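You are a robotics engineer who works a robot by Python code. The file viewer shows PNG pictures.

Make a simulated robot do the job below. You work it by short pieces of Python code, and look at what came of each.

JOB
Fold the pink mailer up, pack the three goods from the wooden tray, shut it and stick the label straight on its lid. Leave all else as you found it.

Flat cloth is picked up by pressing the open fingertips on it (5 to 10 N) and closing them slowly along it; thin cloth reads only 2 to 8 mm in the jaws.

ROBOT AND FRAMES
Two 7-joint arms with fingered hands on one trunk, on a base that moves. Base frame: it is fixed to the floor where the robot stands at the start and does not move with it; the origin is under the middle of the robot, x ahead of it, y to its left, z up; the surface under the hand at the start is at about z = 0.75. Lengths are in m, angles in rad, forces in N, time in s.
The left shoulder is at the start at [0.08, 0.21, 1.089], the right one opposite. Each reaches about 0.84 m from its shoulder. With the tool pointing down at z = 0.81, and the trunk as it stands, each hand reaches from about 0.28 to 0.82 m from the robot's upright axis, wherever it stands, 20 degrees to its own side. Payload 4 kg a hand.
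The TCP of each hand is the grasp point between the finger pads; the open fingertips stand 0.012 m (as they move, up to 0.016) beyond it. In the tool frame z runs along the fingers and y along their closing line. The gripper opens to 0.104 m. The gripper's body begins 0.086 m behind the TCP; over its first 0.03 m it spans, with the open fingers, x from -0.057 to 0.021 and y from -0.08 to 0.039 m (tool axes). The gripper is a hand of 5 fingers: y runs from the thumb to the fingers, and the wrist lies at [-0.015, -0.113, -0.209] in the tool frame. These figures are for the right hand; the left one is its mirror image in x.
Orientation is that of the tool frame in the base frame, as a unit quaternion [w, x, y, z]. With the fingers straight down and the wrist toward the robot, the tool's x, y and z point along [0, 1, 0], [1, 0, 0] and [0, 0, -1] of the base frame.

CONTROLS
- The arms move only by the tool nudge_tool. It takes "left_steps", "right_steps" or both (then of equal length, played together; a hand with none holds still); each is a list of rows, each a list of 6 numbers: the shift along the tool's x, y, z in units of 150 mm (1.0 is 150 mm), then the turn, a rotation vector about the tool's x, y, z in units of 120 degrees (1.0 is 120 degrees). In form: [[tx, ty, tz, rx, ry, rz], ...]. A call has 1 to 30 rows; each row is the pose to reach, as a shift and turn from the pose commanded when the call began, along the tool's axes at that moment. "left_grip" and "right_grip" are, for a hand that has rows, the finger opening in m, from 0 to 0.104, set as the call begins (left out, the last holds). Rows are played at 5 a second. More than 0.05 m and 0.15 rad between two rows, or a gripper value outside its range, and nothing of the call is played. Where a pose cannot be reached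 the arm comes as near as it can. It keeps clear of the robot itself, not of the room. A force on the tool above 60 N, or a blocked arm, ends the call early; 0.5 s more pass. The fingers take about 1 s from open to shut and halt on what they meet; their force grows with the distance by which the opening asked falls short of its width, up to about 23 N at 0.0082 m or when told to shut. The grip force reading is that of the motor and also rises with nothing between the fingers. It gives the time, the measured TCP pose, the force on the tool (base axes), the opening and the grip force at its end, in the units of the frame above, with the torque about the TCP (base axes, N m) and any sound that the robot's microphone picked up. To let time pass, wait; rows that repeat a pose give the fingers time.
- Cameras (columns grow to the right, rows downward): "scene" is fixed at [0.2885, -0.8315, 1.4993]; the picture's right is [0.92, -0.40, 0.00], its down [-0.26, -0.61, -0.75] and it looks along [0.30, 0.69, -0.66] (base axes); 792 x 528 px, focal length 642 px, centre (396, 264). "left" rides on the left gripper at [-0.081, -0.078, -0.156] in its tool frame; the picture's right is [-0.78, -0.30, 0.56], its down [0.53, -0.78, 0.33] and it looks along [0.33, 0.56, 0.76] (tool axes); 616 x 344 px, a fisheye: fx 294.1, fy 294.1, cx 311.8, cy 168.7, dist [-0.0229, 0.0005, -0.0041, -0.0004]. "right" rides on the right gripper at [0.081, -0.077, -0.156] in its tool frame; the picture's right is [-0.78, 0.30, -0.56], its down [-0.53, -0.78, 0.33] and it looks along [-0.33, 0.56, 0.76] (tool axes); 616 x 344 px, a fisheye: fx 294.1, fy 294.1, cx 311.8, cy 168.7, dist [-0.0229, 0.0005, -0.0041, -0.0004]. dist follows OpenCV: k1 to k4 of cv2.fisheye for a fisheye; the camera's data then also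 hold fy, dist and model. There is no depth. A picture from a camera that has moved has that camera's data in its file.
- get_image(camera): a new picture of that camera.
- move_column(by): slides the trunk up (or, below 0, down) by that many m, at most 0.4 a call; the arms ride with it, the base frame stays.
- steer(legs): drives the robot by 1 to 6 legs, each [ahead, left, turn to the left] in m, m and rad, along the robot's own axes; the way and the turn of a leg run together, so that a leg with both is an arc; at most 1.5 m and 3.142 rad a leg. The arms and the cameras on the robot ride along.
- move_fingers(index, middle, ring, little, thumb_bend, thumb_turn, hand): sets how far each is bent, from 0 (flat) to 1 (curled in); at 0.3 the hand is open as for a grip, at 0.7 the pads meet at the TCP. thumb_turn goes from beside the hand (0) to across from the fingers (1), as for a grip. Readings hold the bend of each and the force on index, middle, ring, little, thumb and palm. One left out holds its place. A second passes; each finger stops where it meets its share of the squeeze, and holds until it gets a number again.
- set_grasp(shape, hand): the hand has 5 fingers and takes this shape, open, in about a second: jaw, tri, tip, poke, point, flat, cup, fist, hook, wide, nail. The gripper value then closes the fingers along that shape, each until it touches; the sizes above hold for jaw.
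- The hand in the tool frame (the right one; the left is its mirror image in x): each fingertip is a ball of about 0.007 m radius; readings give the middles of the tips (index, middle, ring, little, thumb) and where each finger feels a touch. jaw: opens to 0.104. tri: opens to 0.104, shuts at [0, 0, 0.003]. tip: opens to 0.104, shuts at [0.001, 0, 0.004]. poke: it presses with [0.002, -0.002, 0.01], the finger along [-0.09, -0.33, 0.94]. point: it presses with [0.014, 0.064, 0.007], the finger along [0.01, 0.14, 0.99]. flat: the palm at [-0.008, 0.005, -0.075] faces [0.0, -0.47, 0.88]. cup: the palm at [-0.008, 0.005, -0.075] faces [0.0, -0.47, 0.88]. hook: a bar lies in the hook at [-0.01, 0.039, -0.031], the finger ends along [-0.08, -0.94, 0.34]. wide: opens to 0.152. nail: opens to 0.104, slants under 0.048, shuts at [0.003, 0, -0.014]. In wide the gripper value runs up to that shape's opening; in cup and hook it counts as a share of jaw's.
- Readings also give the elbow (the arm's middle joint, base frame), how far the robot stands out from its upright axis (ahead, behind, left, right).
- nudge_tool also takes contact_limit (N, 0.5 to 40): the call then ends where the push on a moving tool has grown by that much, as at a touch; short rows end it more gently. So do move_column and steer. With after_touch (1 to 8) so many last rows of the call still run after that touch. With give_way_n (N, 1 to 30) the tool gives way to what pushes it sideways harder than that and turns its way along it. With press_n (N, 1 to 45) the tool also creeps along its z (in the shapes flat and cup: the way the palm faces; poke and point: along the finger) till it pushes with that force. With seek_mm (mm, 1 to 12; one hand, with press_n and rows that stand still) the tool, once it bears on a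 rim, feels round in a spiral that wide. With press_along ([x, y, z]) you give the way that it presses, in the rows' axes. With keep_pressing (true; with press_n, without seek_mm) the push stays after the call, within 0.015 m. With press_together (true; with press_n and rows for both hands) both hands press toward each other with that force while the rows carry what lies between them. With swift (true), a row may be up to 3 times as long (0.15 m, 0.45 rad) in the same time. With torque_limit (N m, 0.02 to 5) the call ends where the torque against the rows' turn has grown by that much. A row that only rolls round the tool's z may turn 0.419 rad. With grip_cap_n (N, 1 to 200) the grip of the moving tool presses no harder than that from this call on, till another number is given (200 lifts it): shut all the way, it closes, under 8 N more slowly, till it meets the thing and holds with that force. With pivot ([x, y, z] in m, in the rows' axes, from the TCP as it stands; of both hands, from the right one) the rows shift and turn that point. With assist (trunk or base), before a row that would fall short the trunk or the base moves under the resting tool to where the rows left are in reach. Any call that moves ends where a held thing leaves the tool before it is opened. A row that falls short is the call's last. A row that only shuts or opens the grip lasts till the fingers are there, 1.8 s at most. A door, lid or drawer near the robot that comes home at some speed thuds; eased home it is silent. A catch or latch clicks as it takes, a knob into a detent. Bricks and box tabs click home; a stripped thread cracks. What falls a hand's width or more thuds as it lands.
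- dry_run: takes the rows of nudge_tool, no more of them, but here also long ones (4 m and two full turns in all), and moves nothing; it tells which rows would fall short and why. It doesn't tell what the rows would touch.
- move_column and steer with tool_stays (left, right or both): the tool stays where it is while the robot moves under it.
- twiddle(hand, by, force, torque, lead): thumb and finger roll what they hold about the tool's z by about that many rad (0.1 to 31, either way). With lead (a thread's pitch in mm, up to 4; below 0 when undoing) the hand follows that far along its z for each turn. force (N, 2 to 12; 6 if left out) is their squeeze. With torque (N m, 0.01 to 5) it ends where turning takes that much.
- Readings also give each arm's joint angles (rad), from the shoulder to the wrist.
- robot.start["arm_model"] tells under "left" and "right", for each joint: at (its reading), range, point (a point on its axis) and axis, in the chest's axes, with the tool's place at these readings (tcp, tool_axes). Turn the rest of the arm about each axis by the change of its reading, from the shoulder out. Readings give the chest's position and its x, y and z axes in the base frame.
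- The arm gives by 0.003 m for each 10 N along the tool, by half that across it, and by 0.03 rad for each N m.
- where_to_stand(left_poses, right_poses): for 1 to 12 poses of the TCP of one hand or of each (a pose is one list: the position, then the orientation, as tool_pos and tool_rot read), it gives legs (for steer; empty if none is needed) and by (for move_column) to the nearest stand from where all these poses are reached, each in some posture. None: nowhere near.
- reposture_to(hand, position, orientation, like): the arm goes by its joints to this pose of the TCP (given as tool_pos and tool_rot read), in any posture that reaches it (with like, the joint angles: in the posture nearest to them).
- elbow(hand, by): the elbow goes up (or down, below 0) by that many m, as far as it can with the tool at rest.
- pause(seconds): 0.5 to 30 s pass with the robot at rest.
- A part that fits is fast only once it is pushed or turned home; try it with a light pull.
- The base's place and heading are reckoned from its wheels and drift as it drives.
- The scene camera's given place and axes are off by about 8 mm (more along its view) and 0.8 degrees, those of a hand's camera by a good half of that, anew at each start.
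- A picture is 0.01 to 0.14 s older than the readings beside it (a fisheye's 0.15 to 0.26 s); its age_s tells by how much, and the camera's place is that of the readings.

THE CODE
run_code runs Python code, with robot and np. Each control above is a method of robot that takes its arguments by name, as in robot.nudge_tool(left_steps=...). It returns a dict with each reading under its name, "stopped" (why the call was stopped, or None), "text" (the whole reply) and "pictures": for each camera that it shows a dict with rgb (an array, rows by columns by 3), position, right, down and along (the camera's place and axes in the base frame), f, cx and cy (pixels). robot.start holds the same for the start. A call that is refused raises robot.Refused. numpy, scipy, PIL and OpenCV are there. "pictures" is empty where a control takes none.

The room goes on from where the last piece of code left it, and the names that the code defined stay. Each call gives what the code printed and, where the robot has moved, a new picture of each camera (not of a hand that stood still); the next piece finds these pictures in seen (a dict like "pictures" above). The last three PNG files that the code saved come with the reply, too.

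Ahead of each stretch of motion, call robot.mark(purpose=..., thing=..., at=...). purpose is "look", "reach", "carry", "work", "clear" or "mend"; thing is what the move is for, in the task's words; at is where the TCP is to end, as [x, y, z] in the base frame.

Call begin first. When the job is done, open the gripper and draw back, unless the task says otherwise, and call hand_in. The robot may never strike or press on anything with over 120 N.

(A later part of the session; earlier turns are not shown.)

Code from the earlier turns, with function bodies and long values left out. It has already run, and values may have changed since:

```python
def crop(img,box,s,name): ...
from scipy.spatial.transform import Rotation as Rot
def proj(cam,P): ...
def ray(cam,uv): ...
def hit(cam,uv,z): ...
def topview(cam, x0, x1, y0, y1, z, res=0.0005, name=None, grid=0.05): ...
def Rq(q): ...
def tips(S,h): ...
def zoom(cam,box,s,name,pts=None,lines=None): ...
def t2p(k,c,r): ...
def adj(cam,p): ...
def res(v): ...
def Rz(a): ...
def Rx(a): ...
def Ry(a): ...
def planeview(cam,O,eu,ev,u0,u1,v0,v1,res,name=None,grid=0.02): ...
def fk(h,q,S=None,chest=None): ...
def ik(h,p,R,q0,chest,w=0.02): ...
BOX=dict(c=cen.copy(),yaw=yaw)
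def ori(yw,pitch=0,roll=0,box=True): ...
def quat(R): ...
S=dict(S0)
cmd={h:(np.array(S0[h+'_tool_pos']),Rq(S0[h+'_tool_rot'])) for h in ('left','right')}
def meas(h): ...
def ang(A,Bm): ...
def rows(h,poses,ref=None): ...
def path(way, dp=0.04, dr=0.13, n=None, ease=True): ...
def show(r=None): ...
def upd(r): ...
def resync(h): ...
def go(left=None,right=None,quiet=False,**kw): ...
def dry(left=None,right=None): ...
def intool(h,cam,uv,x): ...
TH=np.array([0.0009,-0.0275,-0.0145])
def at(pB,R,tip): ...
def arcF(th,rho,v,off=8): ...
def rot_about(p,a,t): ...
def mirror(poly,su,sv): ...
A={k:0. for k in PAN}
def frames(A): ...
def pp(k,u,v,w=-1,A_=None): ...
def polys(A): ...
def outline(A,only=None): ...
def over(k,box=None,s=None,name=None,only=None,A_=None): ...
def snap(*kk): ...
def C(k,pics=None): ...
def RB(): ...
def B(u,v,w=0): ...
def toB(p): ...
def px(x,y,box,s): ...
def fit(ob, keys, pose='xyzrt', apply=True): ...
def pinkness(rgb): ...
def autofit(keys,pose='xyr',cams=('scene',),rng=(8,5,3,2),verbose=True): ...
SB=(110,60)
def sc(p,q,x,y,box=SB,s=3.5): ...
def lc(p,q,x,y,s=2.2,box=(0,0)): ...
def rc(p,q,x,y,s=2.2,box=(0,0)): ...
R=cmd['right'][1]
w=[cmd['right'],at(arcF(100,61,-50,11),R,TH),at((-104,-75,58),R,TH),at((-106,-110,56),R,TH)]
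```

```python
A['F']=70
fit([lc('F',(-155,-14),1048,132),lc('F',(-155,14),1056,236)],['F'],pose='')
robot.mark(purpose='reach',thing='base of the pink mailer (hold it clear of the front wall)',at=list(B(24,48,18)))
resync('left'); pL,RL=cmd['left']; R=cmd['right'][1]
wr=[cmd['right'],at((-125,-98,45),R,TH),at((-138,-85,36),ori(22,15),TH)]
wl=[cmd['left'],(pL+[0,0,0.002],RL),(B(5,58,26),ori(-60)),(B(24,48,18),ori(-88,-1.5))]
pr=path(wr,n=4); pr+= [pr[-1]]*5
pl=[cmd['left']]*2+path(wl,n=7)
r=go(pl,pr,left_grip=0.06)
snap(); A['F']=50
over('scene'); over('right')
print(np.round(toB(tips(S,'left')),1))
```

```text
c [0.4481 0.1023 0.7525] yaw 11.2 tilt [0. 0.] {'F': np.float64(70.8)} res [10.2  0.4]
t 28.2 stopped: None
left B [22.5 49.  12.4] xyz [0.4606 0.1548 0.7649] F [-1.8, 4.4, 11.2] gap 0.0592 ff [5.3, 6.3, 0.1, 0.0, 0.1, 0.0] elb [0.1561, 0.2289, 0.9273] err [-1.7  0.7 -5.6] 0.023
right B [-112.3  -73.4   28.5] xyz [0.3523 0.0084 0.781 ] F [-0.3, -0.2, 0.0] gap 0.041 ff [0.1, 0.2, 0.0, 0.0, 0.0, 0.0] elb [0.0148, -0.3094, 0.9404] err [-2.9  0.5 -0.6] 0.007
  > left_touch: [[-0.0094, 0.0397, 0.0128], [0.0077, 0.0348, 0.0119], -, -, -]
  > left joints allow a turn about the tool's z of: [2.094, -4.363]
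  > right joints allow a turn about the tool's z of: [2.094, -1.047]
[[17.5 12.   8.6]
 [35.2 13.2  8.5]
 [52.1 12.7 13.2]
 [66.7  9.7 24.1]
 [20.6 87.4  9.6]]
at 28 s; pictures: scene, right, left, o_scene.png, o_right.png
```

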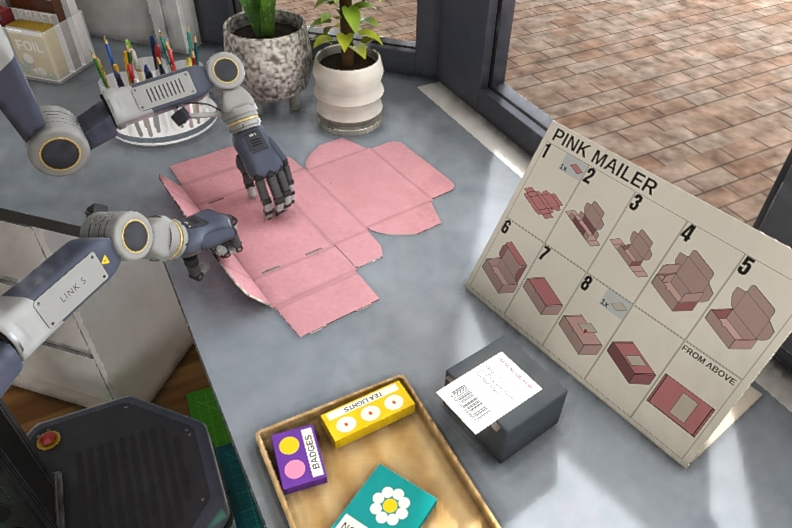

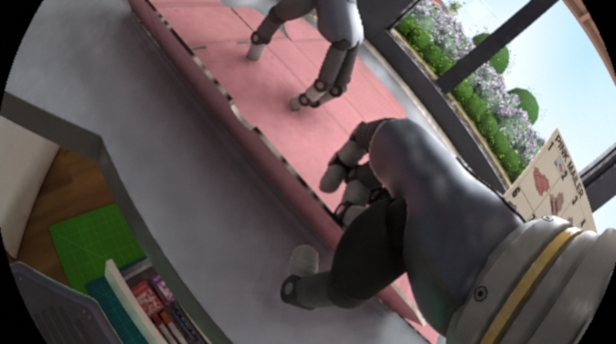

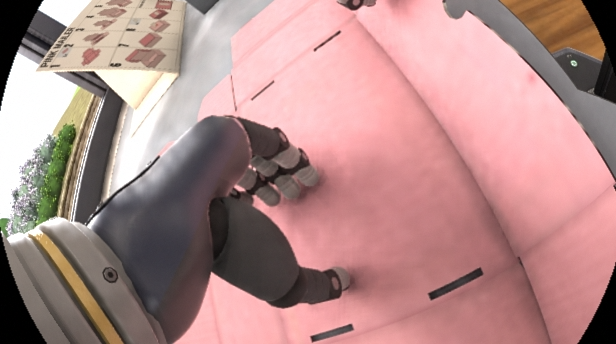

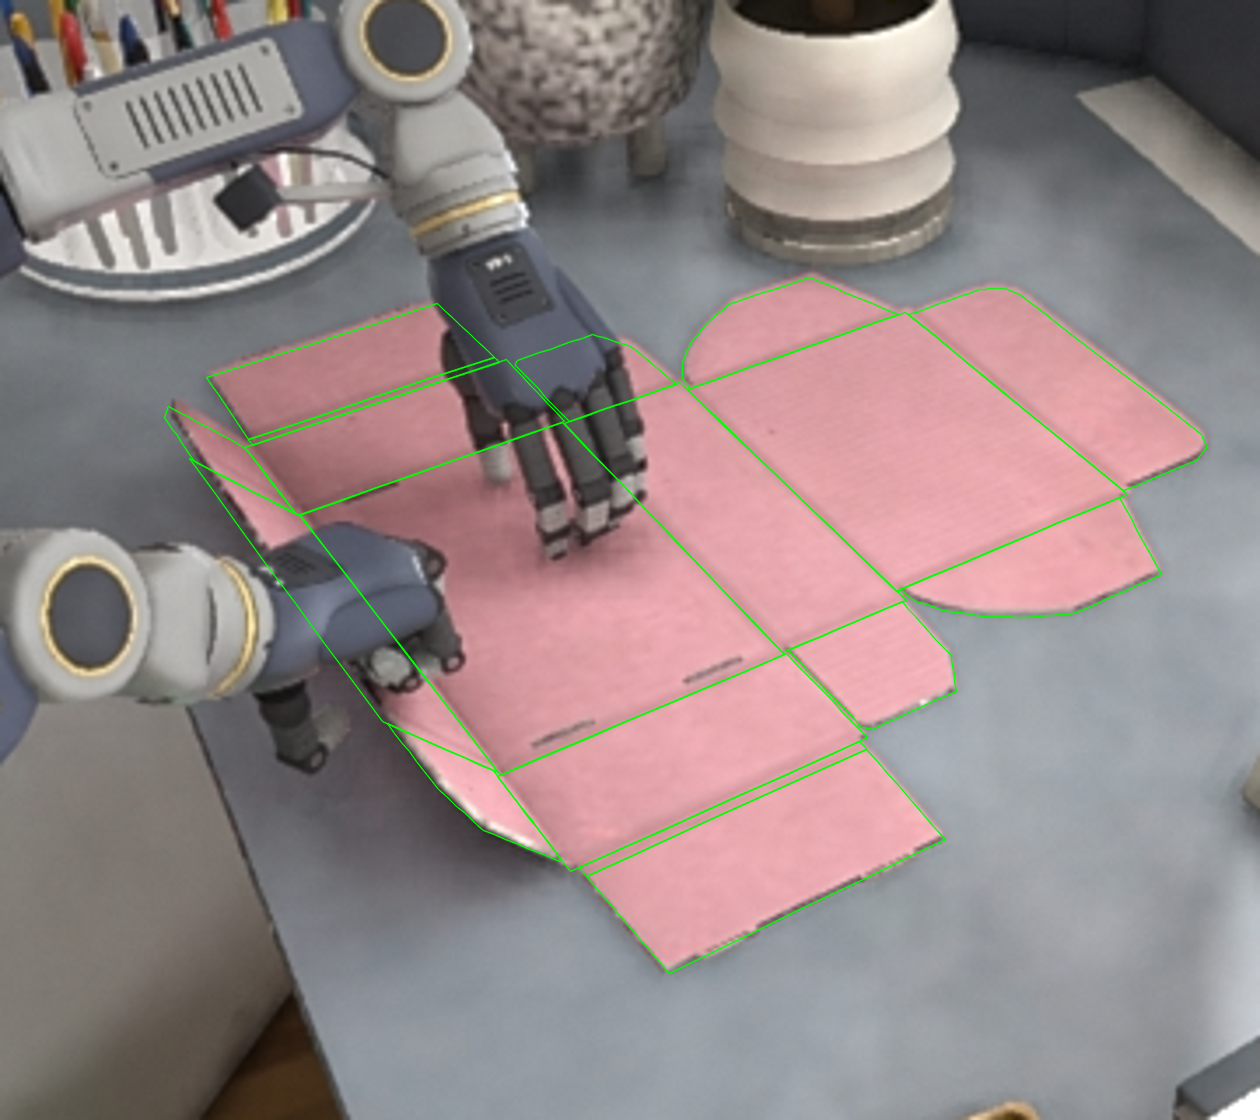

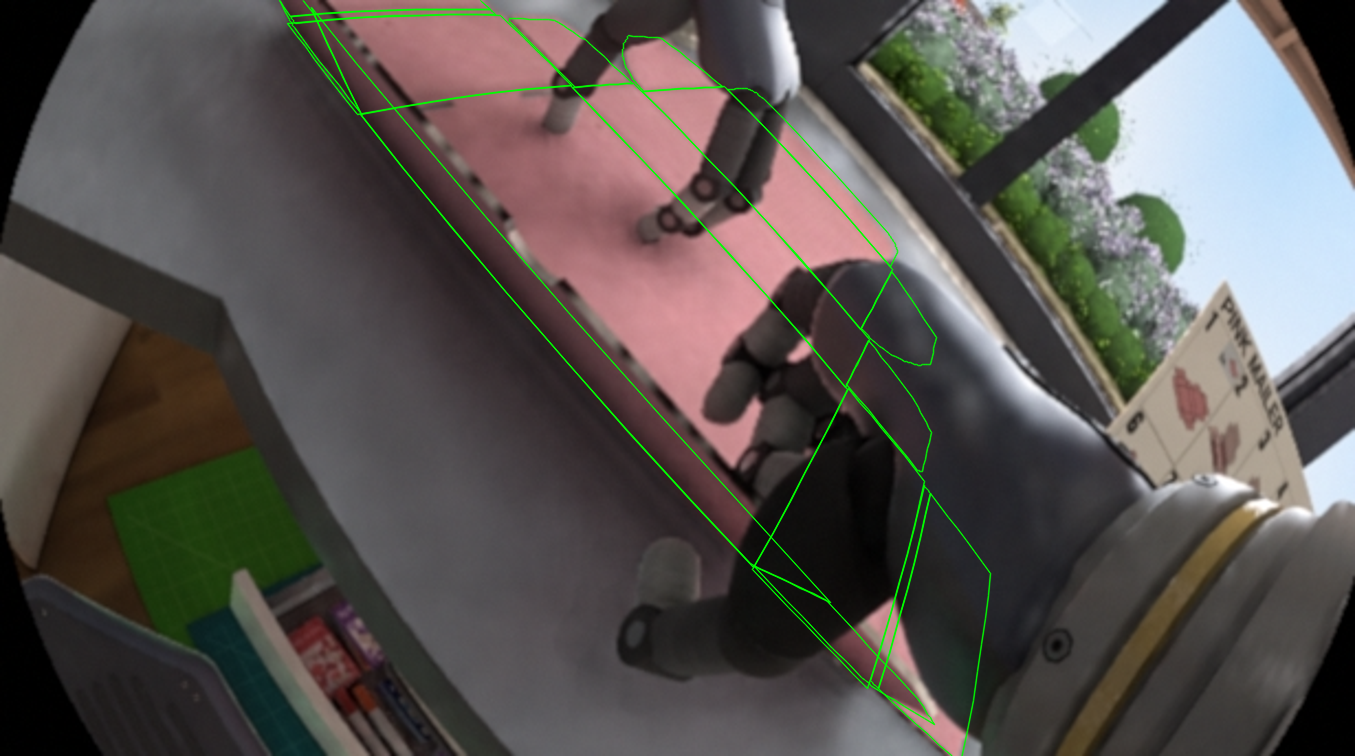

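```python
def resync(h):
    p,R=meas(h); F=np.array(S[h+'_ft_force']); Tq=np.array(S[h+'_wrist_torque'])
    if np.linalg.norm(F)>2:
        f=R.T@F; p=p-R@(f*np.array([0.00015,0.00015,0.0003])); R=Rot.from_rotvec(-0.03*Tq).as_matrix()@R
    cmd[h]=(p,R)
def go(left=None,right=None,quiet=False,**kw):
    a={}
    if left is not None: a['left_steps']=rows('left',left)
    if right is not None: a['right_steps']=rows('right',right)
    r=upd(robot.nudge_tool(**a,**kw))
    for h,ps in (('left',left),('right',right)):
        if ps is None: continue
        p,R=meas(h); free=np.linalg.norm(S[h+'_ft_force'])<2
        if r['stopped'] or 'press_n' in kw or 'give_way_n' in kw or (free and (np.linalg.norm(p-ps[-1][0])>0.003 or ang(R,ps[-1][1])>0.02)):
            resync(h); Rk=min([q[1] for q in ps],key=lambda x:ang(x,cmd[h][1]))
            if ang(Rk,cmd[h][1])<0.015: cmd[h]=(cmd[h][0],Rk)
        else: cmd[h]=ps[-1]
    if not quiet: show(r)
    return r
robot.mark(purpose='work',thing='front wall of the pink mailer (crease it)',at=list(at(arcF(170,61,-80,9.5),ori(15,15),TH)[0]))
r=go(left=[cmd['left']]*3,press_n=22,keep_pressing=True)
w=[cmd['right']]+[at(arcF(t,60,-80,9.5),ori(20,15),TH) for t in range(55,126,10)]
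r=go(right=path(w,dp=0.014))
w=[cmd['right']]+[at(arcF(t,60,-80,9.5),ori(20,15),TH) for t in range(135,176,10)]
r=go(right=path(w,dp=0.006),contact_limit=7)
snap(); A['F']=170
over('scene'); over('left')
print(np.round(toB(tips(S,'right')),1))
```

```text
t 29.1 stopped: None
left B [22.8 48.9 12.1] xyz [0.461  0.1547 0.7646] F [-3.5, 4.1, 21.5] gap 0.0597 ff [10.3, 6.3, 0.0, 0.0, 4.7, 0.0] elb [0.1557, 0.2314, 0.9294] err [-0.5  0.6  6.5] 0.012
right B [-112.5  -73.2   28.1] xyz [0.3521 0.0086 0.7806] F [0.5, 0.3, 0.0] gap 0.041 ff [0.0, 0.3, 0.0, 0.1, 0.0, 0.1] elb [0.0148, -0.3094, 0.9404] err [-3.1  0.7 -1. ] 0.007
  > left_mean force: [-2.75, 5.1, 19.34]
  > left_still pressing with: 22
  > left_touch: [[-0.0102, 0.039, 0.0111], [0.0086, 0.0355, 0.0107], -, -, [-0.004, -0.0426, 0.0112]]
  > right_mean force: [0.28, 0.13, 0.32]
  > left joints allow a turn about the tool's z of: [2.094, -4.363]
t 31.4 stopped: None
left B [22.9 48.  12.6] xyz [0.4612 0.1539 0.7651] F [-1.1, 3.4, 20.4] gap 0.0611 ff [9.9, 8.3, 0.0, 0.1, 2.8, 0.0] elb [0.1557, 0.2282, 0.9261] err [-0.3 -0.2  7. ] 0.015
right B [-24.3 -71.2  47. ] xyz [0.4382 0.0278 0.7995] F [-3.8, -0.9, 0.3] gap 0.0418 ff [0.0, 0.0, 0.1, 0.0, 3.5, 0.0] elb [0.0572, -0.2314, 0.9183] err [-0.6 -0.8 -0.7] 0.006
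  > left_still pressing with: 22
  > left_touch: [[-0.009, 0.042, 0.0113], [0.0084, 0.037, 0.0123], -, -, [-0.0041, -0.0427, 0.0114]]
  > right_touch: [-, -, -, -, [0.0, -0.0221, -0.009]]
  > right joints allow a turn about the tool's z of: [3.316, -3.84]
t 33.1 stopped: stopped in row 6 (right hand): the force on the tool changed by as much as was asked; the commanded pose now lies on the row's line, as far along as the tool got
left B [22.6 47.5 13.5] xyz [0.461  0.1533 0.766 ] F [-0.7, 2.3, 22.3] gap 0.0624 ff [4.3, 13.8, 0.0, 0.0, 4.2, 0.0] elb [0.1557, 0.2282, 0.9261] err [-0.5 -0.8  7.9] 0.01
right B [-12.5 -70.8  40.6] xyz [0.4497 0.0305 0.7931] F [-4.8, -3.7, 2.2] gap 0.0413 ff [0.0, 0.1, 0.0, 0.1, 5.6, 0.0] elb [0.063, -0.2209, 0.9171] err [-0.8 -0.6  0.9] 0.008
  > left_still pressing with: 22
  > left_touch: [[-0.0101, 0.0394, 0.0119], [0.0072, 0.0355, 0.0127], -, -, [-0.0037, -0.043, 0.0125]]
  > right_touch: [-, -, -, -, [-0.0007, -0.0219, -0.0078]]
  > right joints allow a turn about the tool's z of: [3.316, -3.142]
  > stopped in row 6 (right hand): the force on the tool changed by as much as was asked; the commanded pose now lies on the row's line, as far along as the tool got
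[[   8.5  -62.6   61.6]
 [ -25.2  -85.5   84.8]
 [ -24.5 -101.7   92.5]
 [ -22.7 -113.6   98.6]
 [ -42.3  -78.5   47.7]]
at 33 s; pictures: scene, right, left, o_scene.png, o_left.png
```

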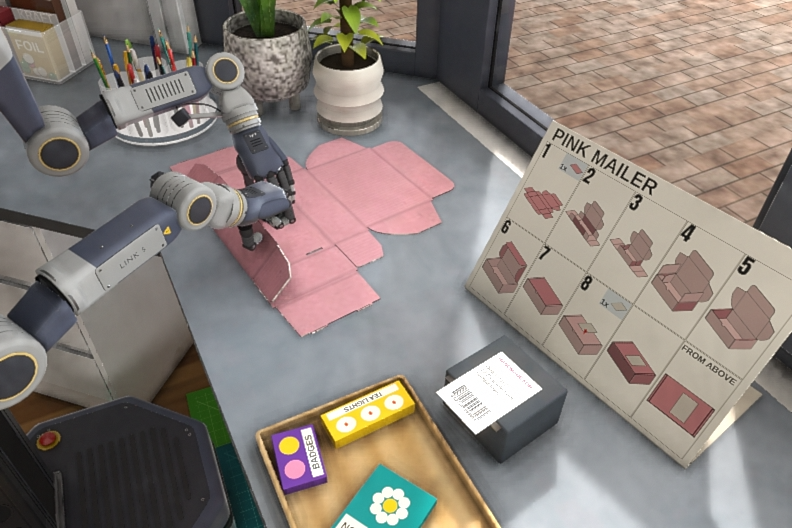

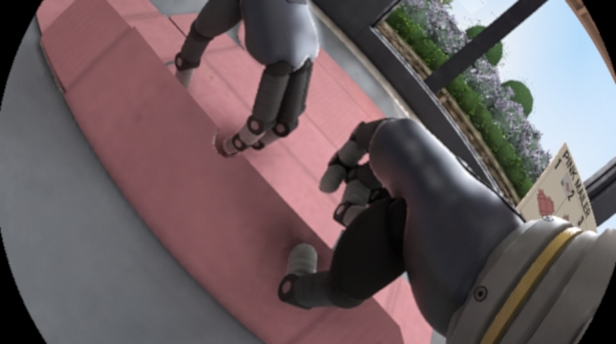

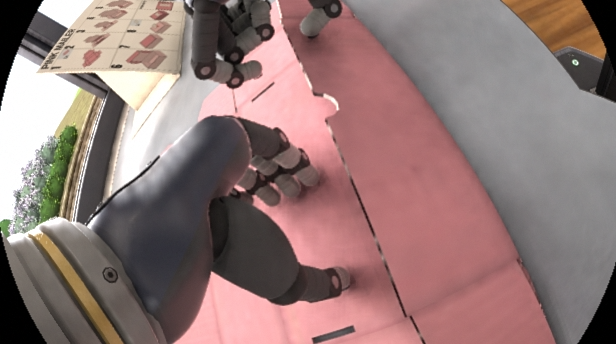

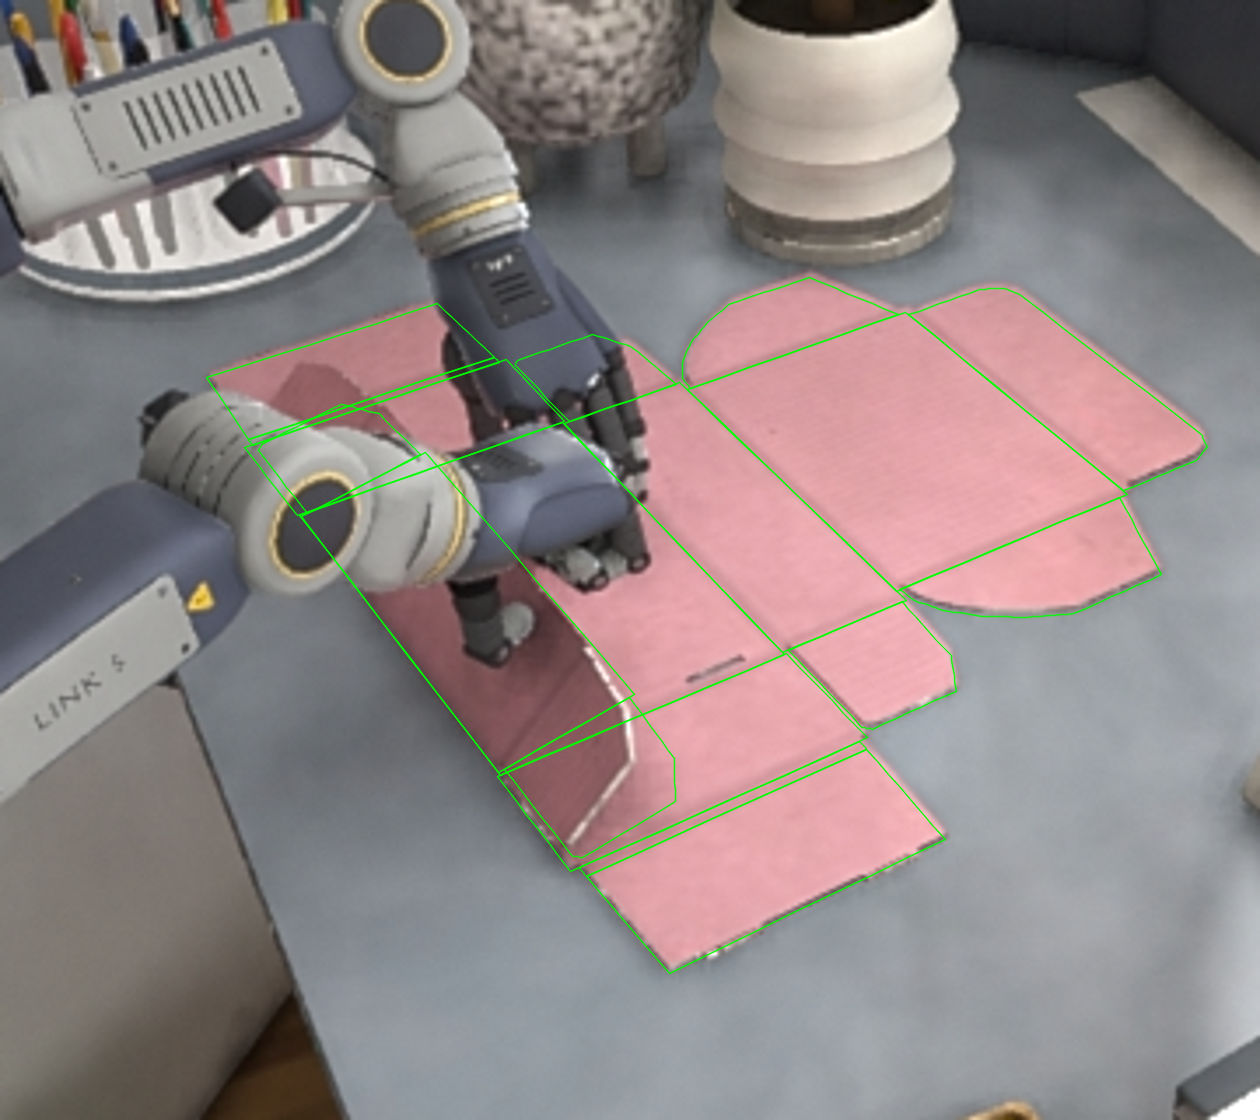

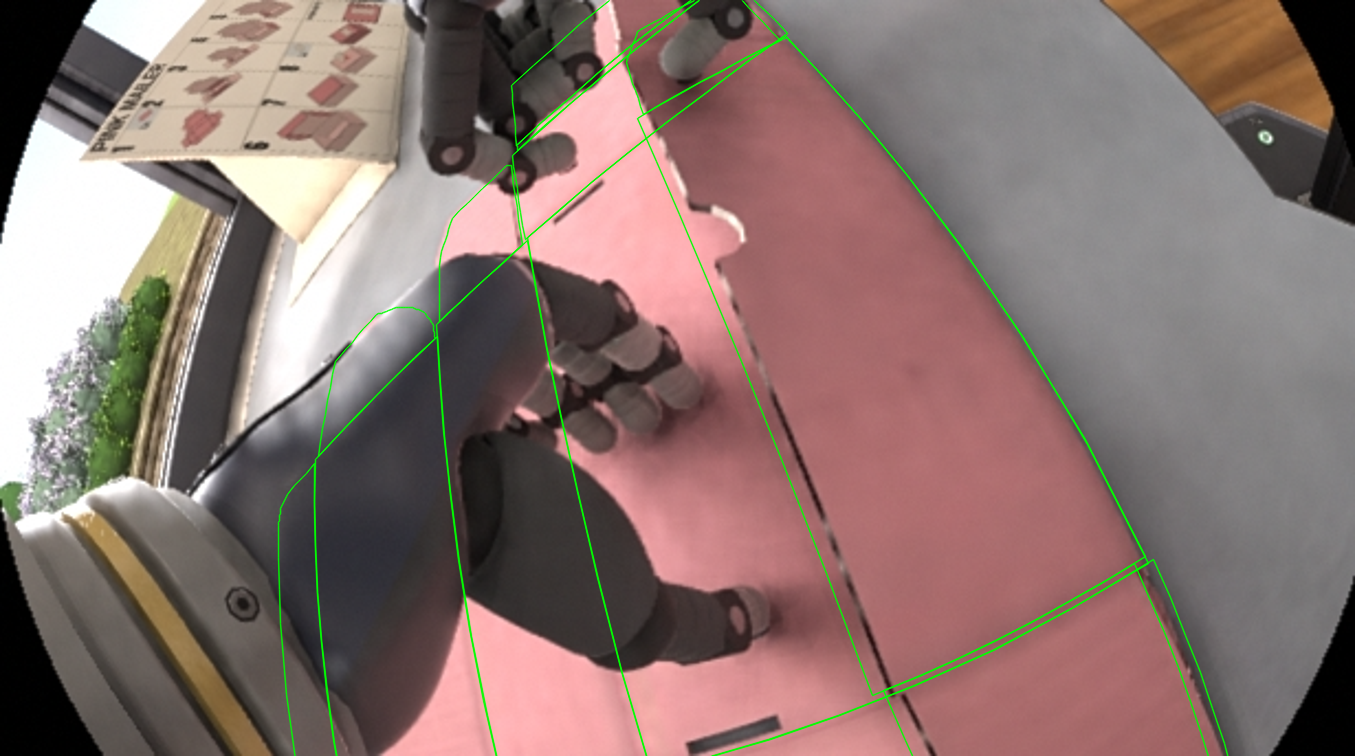

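```python
A['F']=135
fit([sc('eFR',(-136,-195),632,762),sc('eFR',(-149,-171),625,708),lc('F',(-155,-14),690,208),lc('F',(-155,14),718,262)],['F'],pose='')
for t in (1.5,3,3):
    r=upd(robot.pause(seconds=t)); print(r['clock'],r.get('right_mean force'),r['right_ft_force'],r['right_finger forces'],r['right_tool_pos'])
```

```text
c [0.4481 0.1023 0.7525] yaw 11.2 tilt [0. 0.] {'F': np.float64(137.2)} res [4.  4.1 5.9 1.4]
34.6 [-4.09, -2.46, 3.25] [-3.5, -2.8, 2.5] [0.0, 0.0, 0.0, 0.1, 4.8, 0.1] [0.4501, 0.0305, 0.7935]
37.6 [-3.53, -2.44, 3.4] [-4.0, -2.4, 3.4] [0.0, 0.0, 0.0, 0.0, 5.6, 0.0] [0.4507, 0.0306, 0.7933]
40.6 [-3.86, -2.3, 3.09] [-4.1, -2.0, 4.0] [0.0, 0.0, 0.1, 0.1, 5.6, 0.1] [0.4507, 0.0309, 0.7935]
at 41 s; pictures: scene
```

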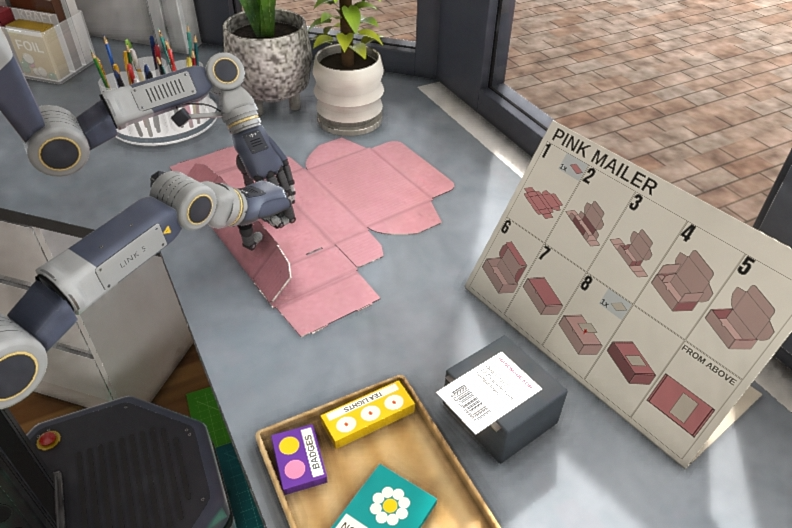

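```python
def AA(**k): d=dict(A); d.update(k); return d
robot.mark(purpose='reach',thing='right front ear of the pink mailer',at=list(at(pp('eFR',-124,-178,-13,AA(F=58)),ori(30,18),TH)[0]))
w=[cmd['right']]+[at(arcF(t,58,v,10),ori(y,p),TH) for t,v,y,p in ((115,-82,20,15),(92,-88,22,16),(70,-100,24,17),(54,-135,27,18))]+[at(pp('eFR',-126,-178,-14,AA(F=56)),ori(30,18),TH)]
r=go(right=path(w,dp=0.022))
snap(); A['F']=60
over('scene'); over('left')
```

```text
t 42.8 stopped: None
left B [22.8 47.7 13.2] xyz [0.4612 0.1536 0.7657] F [-1.2, 2.2, 22.3] gap 0.0608 ff [5.1, 14.5, 0.0, 0.1, 3.2, 0.1] elb [0.1556, 0.2293, 0.9291] err [-0.3 -0.5  7.6] 0.017
right B [ -88.9 -162.    23.1] xyz [ 0.3925 -0.0739  0.7756] F [-0.4, 0.9, 0.2] gap 0.0409 ff [0.0, 0.0, 0.1, 0.1, 0.0, 0.1] elb [0.0177, -0.3646, 0.9665] err [-0.1  1.5 -2.3] 0.002
  > left_still pressing with: 22
  > left_touch: [[-0.0098, 0.0401, 0.0121], [0.0079, 0.0371, 0.0116], -, -, [-0.0039, -0.0432, 0.011]]
  > right joints allow a turn about the tool's z of: [2.618, -0.873]
at 43 s; pictures: scene, right, o_scene.png, o_left.png
```

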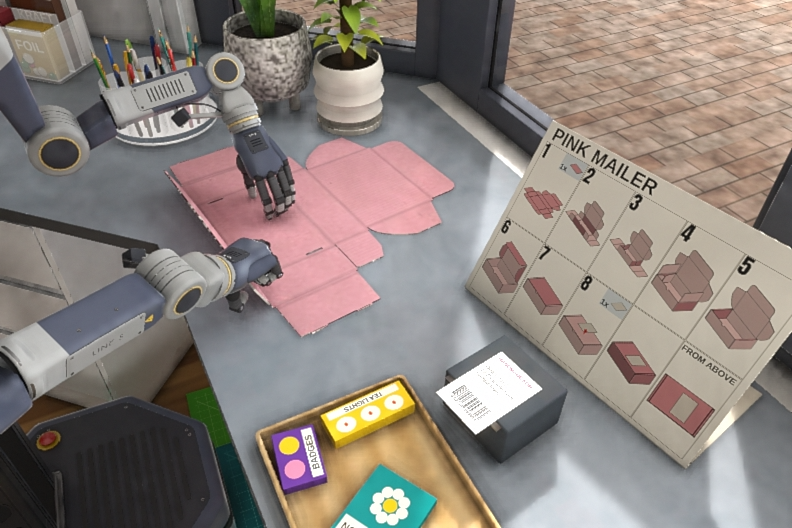

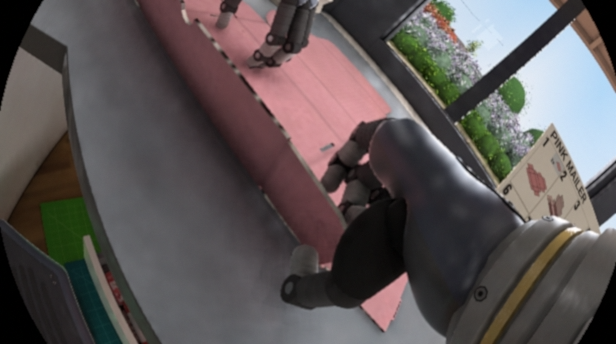

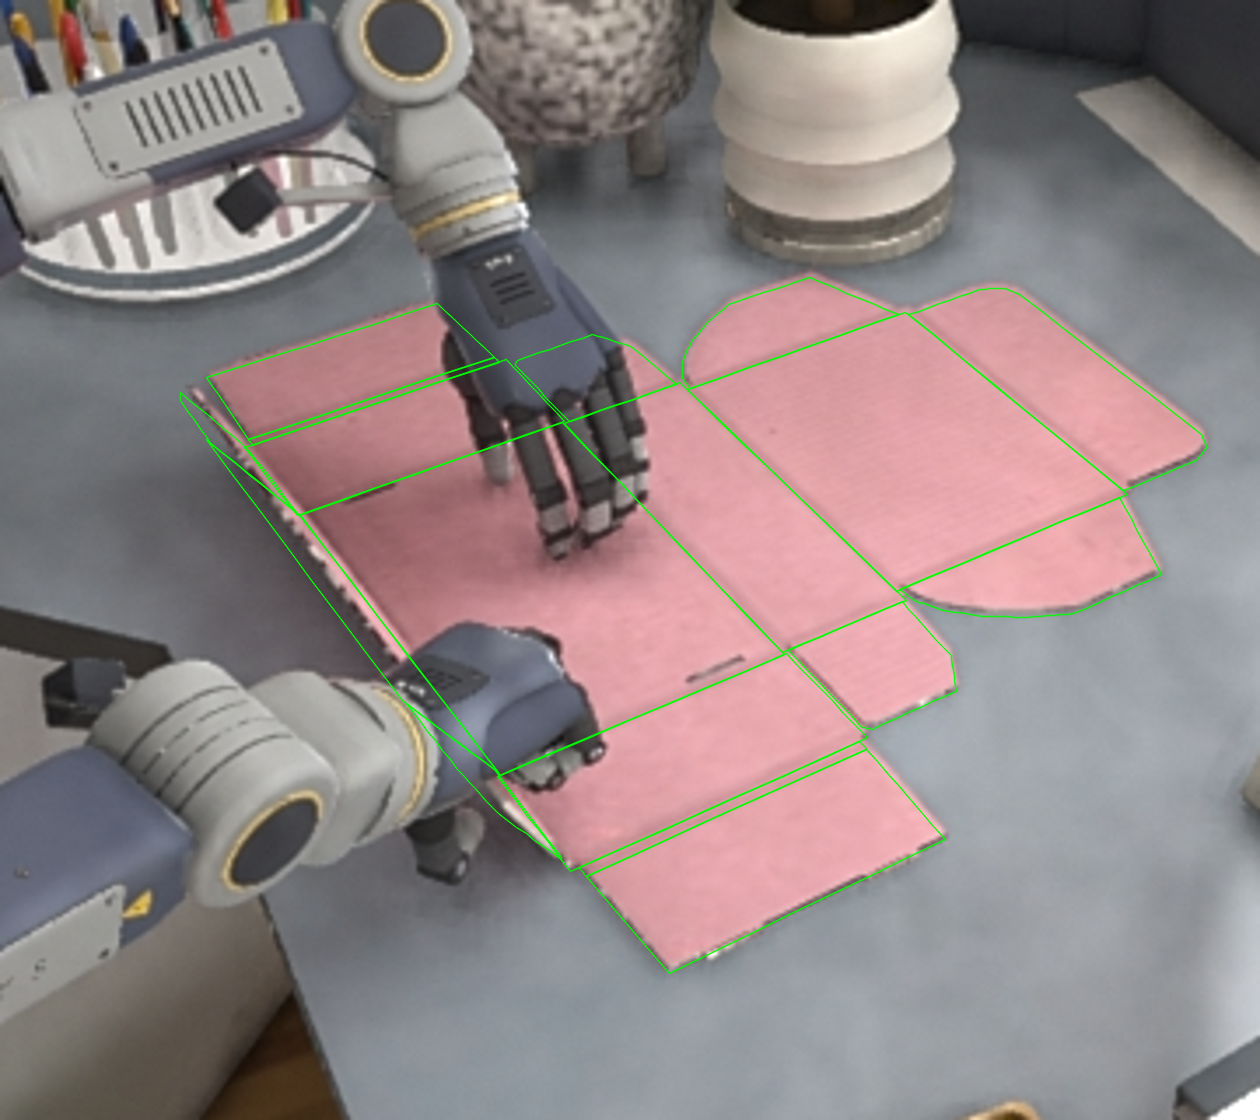

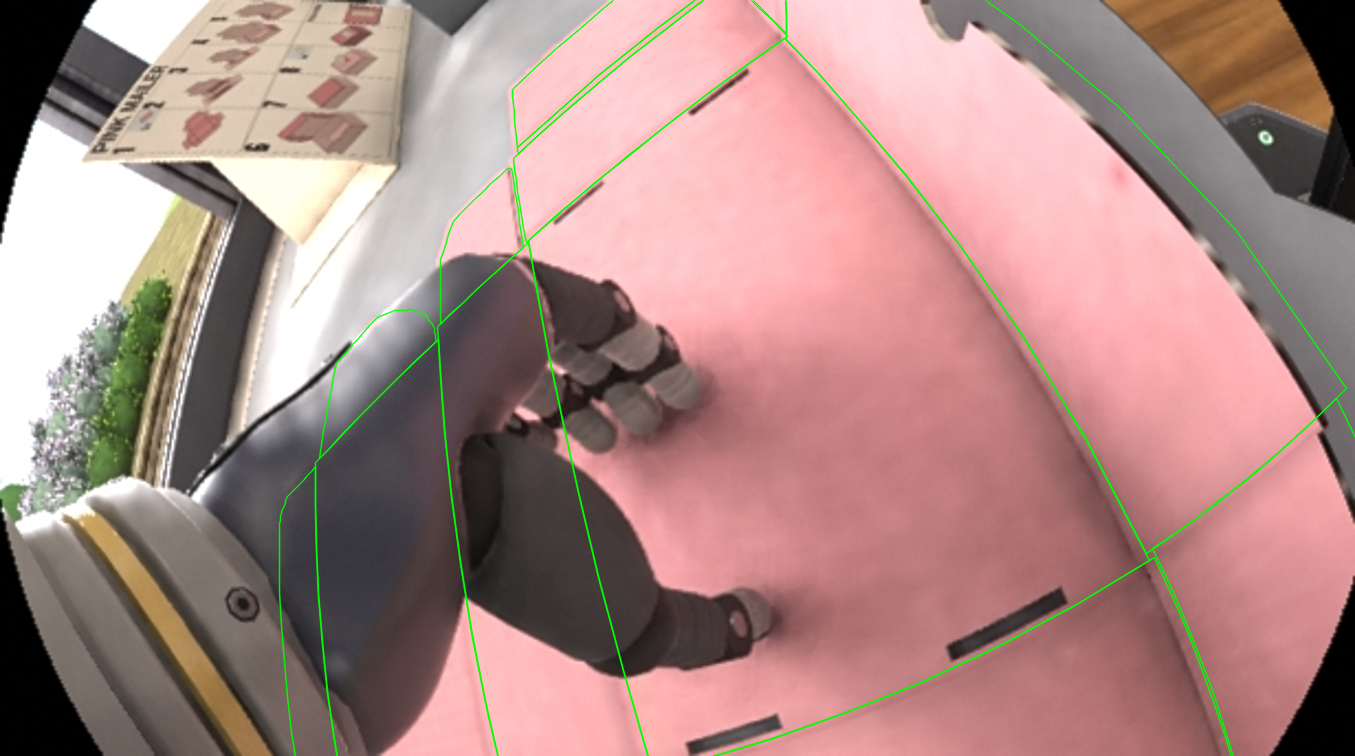

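```python
A['F']=67
seq=[(66,0,48,32),(76,10,48,34),(84,30,46,40),(83,50,44,47),(78,70,42,54),(71,90,40,62),(65,110,40,69),(60,125,40,74),(55,138,40,78)]
ww=[at(pp('eFR',-79-s,-121-56,-10.5,AA(F=tw,eFR=ph)),ori(y,20),TH) for tw,ph,s,y in seq]
robot.mark(purpose='work',thing='right front ear of the pink mailer',at=list(ww[-1][0]))
r=go(right=path([cmd['right']]+ww,dp=0.013))
snap(); A['F']=58; A['eFR']=135
over('scene'); over('left'); print(np.round(toB(tips(S,'right')),1))
```

```text
t 47.5 stopped: None
left B [22.6 47.6 13.6] xyz [0.461  0.1534 0.7661] F [-1.7, 2.3, 23.8] gap 0.0625 ff [9.9, 9.3, 0.0, 0.0, 4.4, 0.0] elb [0.1556, 0.2293, 0.9291] err [-0.5 -0.7  8. ] 0.015
right B [-58.6 -55.4  52.6] xyz [0.4015 0.0366 0.8051] F [0.5, 0.0, 0.1] gap 0.041 ff [0.0, 0.0, 0.0, 0.1, 0.7, 0.1] elb [0.1179, -0.1686, 0.9246] err [-0.4  0.3 -0.5] 0.005
  > left_still pressing with: 22
  > left_touch: [[-0.0098, 0.0403, 0.0116], [0.0087, 0.0372, 0.0122], -, -, [-0.0044, -0.0432, 0.0116]]
  > right_touch: [-, -, -, -, [0.0101, -0.0222, -0.009]]
  > right joints allow a turn about the tool's z of: [4.712, -2.269]
[[-54.9 -35.   75.4]
 [-53.7 -77.4  95.3]
 [-39.7 -86.  102.6]
 [-28.8 -91.3 108.6]
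 [-68.9 -86.2  58.3]]
at 47 s; pictures: scene, right, o_scene.png, o_left.png
```

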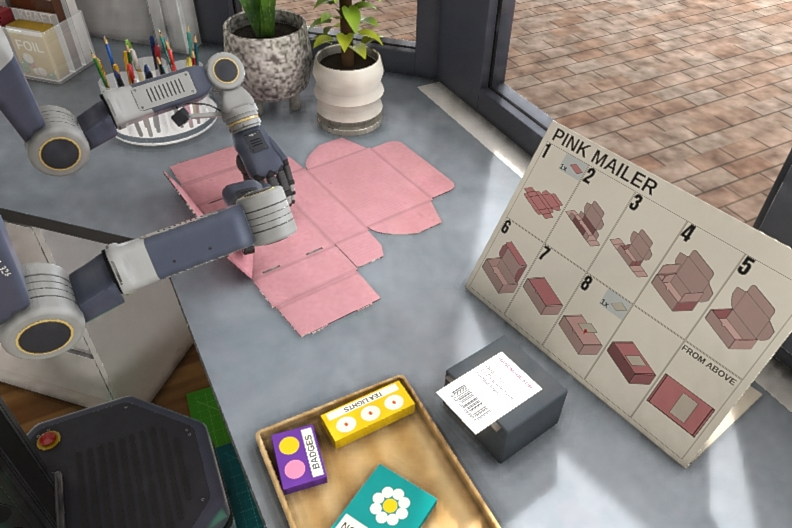

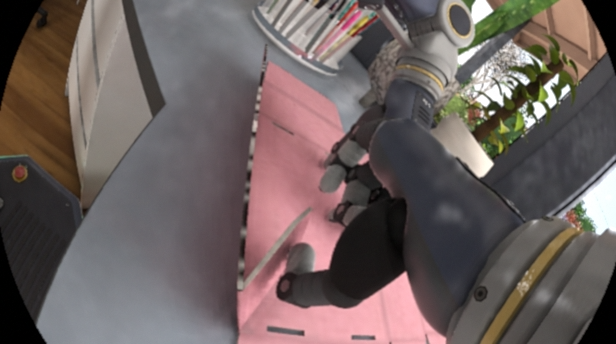

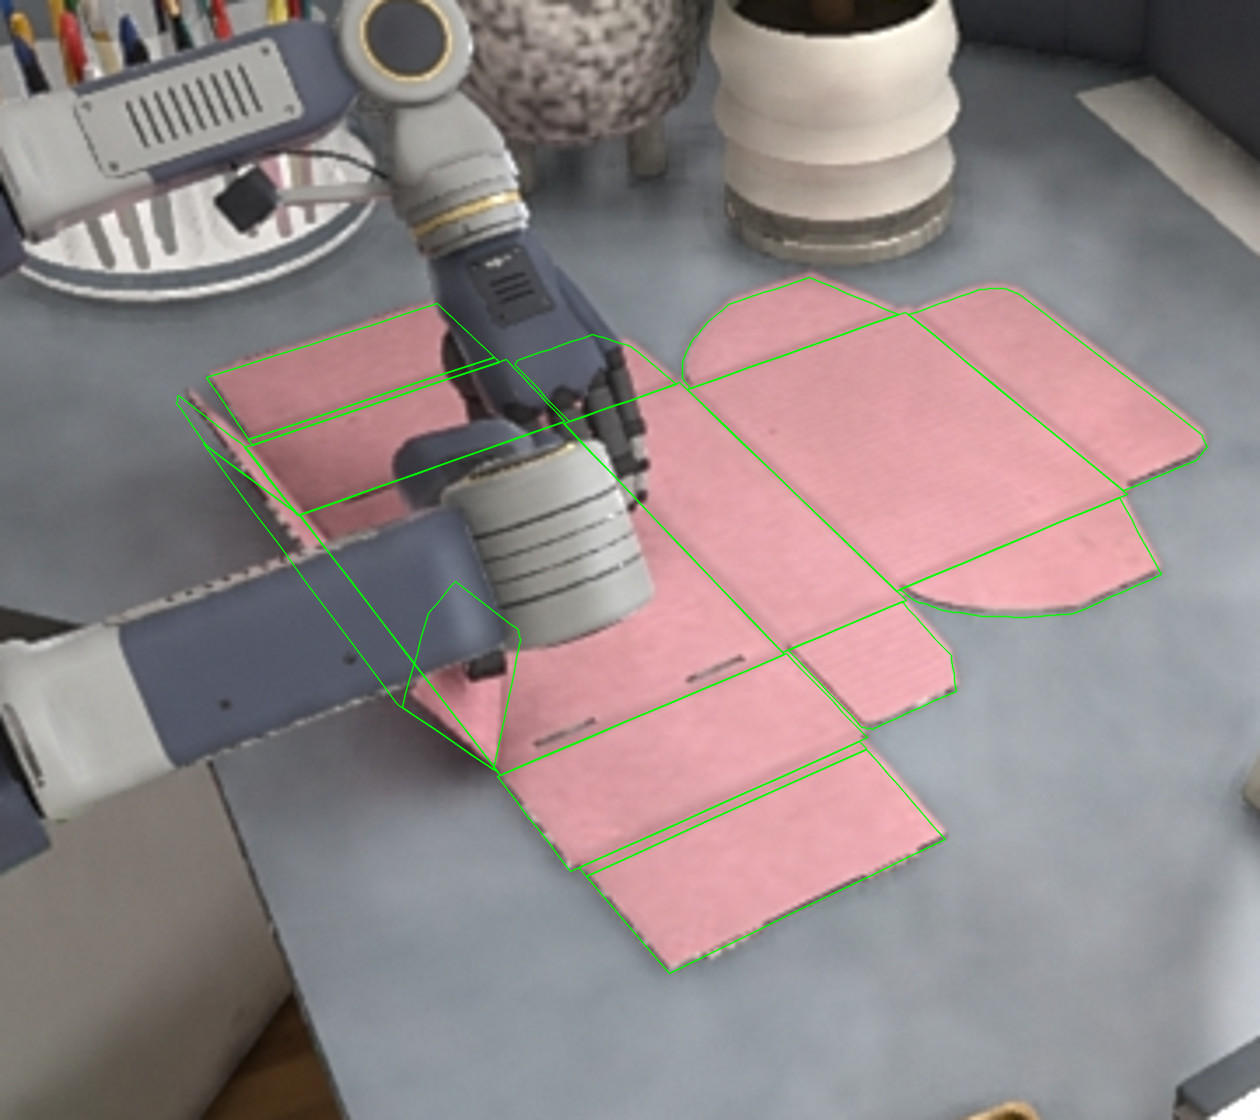

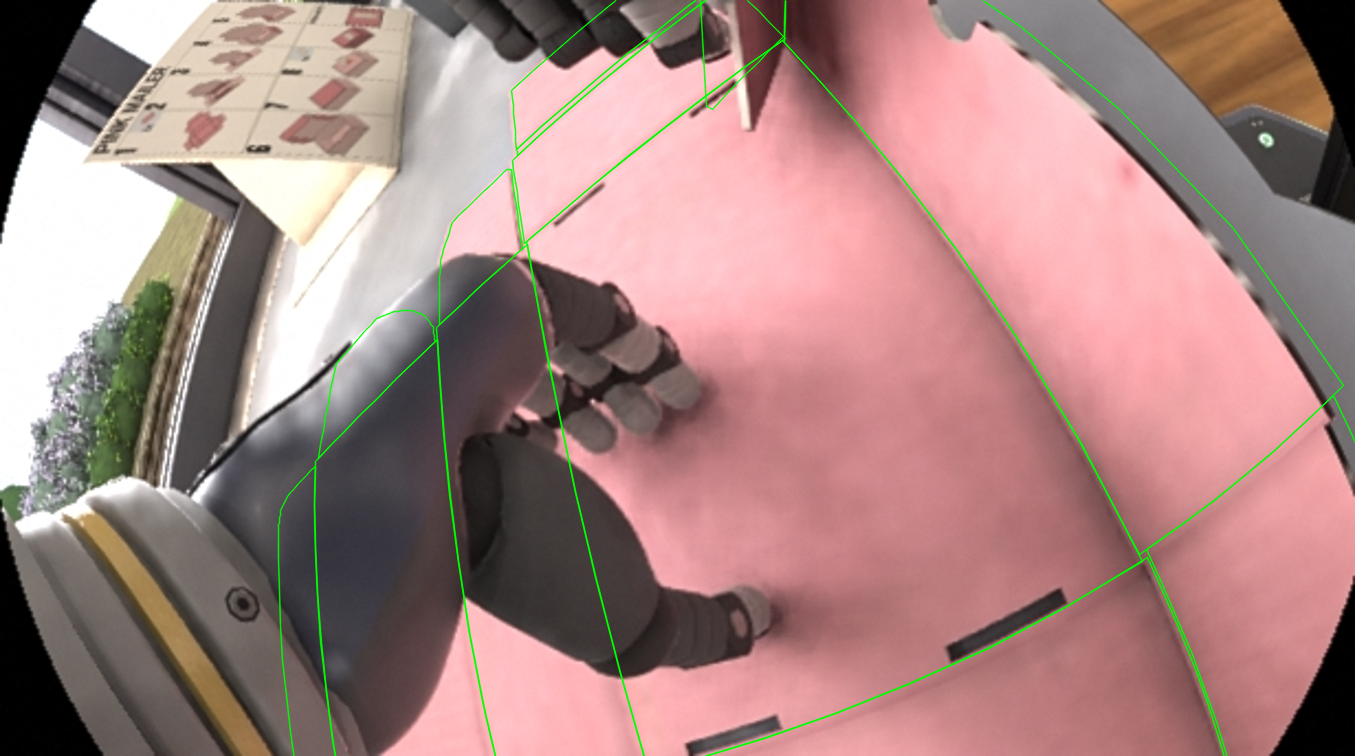

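```python
A['F']=65; A['eFR']=150
over('right',(200,150,400,344),5,only=['F','eFR','base'])
fit([rc('eFR',(-152,-121),243.5,288.5,1),lc('eFR',(-84,-195),750,127),lc('F',(-155,14),975,22),lc('F',(-155,121),1332,418)],['F','eFR'],pose='')
over('right',(200,150,400,344),5,only=['F','eFR','base'])
```

```text
c [0.4481 0.1023 0.7525] yaw 11.2 tilt [0. 0.] {'F': np.float64(66.1), 'eFR': np.float64(147.2)} res [8.8 1.9 1.1 8.5]
at 47 s; pictures: o_right.png
```

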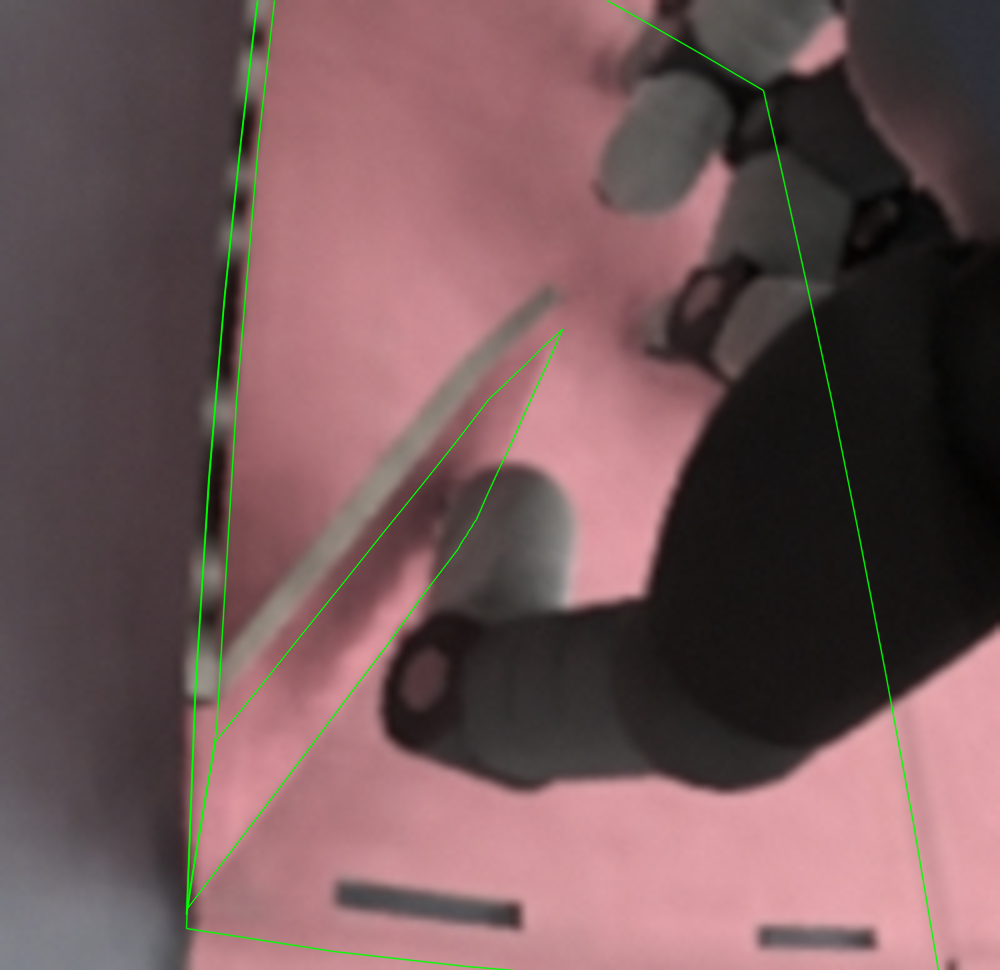

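```python
ww=[at(pp('eFR',-79-40,-121-56,-9,AA(F=tw,eFR=ph)),ori(y,20),TH) for tw,ph,y in ((64,152,80),(62,161,84))]
robot.mark(purpose='work',thing='right front ear of the pink mailer',at=list(ww[-1][0]))
r=go(right=path([cmd['right']]+ww,dp=0.006))
snap('right'); zoom(C('right'),(200,150,400,344),4,'a.png',lines=outline(AA(F=63,eFR=158),['F','eFR']))
ww=[at(pp('eFR',-79-s,-121-56,-10,AA(F=66,eFR=ph)),ori(y,20),TH) for ph,s,y in ((135,42,76),(105,44,66),(80,48,56))]+[at((-5,-155,85),ori(42,12),TH),at((50,-160,90),ori(30,5),TH)]
robot.mark(purpose='reach',thing='lid of the pink mailer',at=list(ww[-1][0]))
r=go(right=path([cmd['right']]+ww,dp=0.025))
snap(); A['F']=66; A['eFR']=80
over('scene')
```

```text
t 49.2 stopped: None
left B [22.8 47.2 13.3] xyz [0.4613 0.1531 0.7658] F [-1.9, 3.2, 22.9] gap 0.0609 ff [10.6, 8.7, 0.0, 0.0, 3.6, 0.1] elb [0.1556, 0.2293, 0.9291] err [-0.2 -1.   7.7] 0.01
right B [-70.  -40.2  42. ] xyz [0.3873 0.0493 0.7945] F [0.1, -0.5, 0.9] gap 0.041 ff [0.0, 0.0, 0.1, 0.1, 0.6, 0.0] elb [0.1191, -0.1651, 0.9261] err [ 0.9  0.1 -0.2] 0.005
  > left_still pressing with: 22
  > left_touch: [[-0.0102, 0.0405, 0.012], [0.0082, 0.0366, 0.0122], -, -, [-0.0036, -0.0425, 0.0126]]
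  > right_touch: [-, -, -, -, [0.0112, -0.0218, -0.0086]]
  > right joints allow a turn about the tool's z of: [4.712, -2.094]
t 51.8 stopped: None
left B [22.9 47.6 13.3] xyz [0.4613 0.1535 0.7658] F [-1.7, 2.3, 23.0] gap 0.0596 ff [5.8, 13.1, 0.0, 0.0, 4.2, 0.0] elb [0.1552, 0.2324, 0.9298] err [-0.2 -0.6  7.7] 0.017
right B [  75.5 -148.3   75.8] xyz [ 0.5511 -0.0284  0.8283] F [-0.9, 1.1, 0.1] gap 0.0409 ff [0.0, 0.0, 0.0, 0.0, 0.0, 0.0] elb [0.1741, -0.1248, 0.9449] err [ 0.6 -1.8 -2.2] 0.003
  > left_still pressing with: 22
  > left_touch: [[-0.0101, 0.0391, 0.0121], [0.0086, 0.0374, 0.0125], -, -, [-0.0035, -0.0415, 0.0123]]
  > right joints allow a turn about the tool's z of: [2.793, -1.745]
at 52 s; pictures: scene, right, a.png, o_scene.png
```

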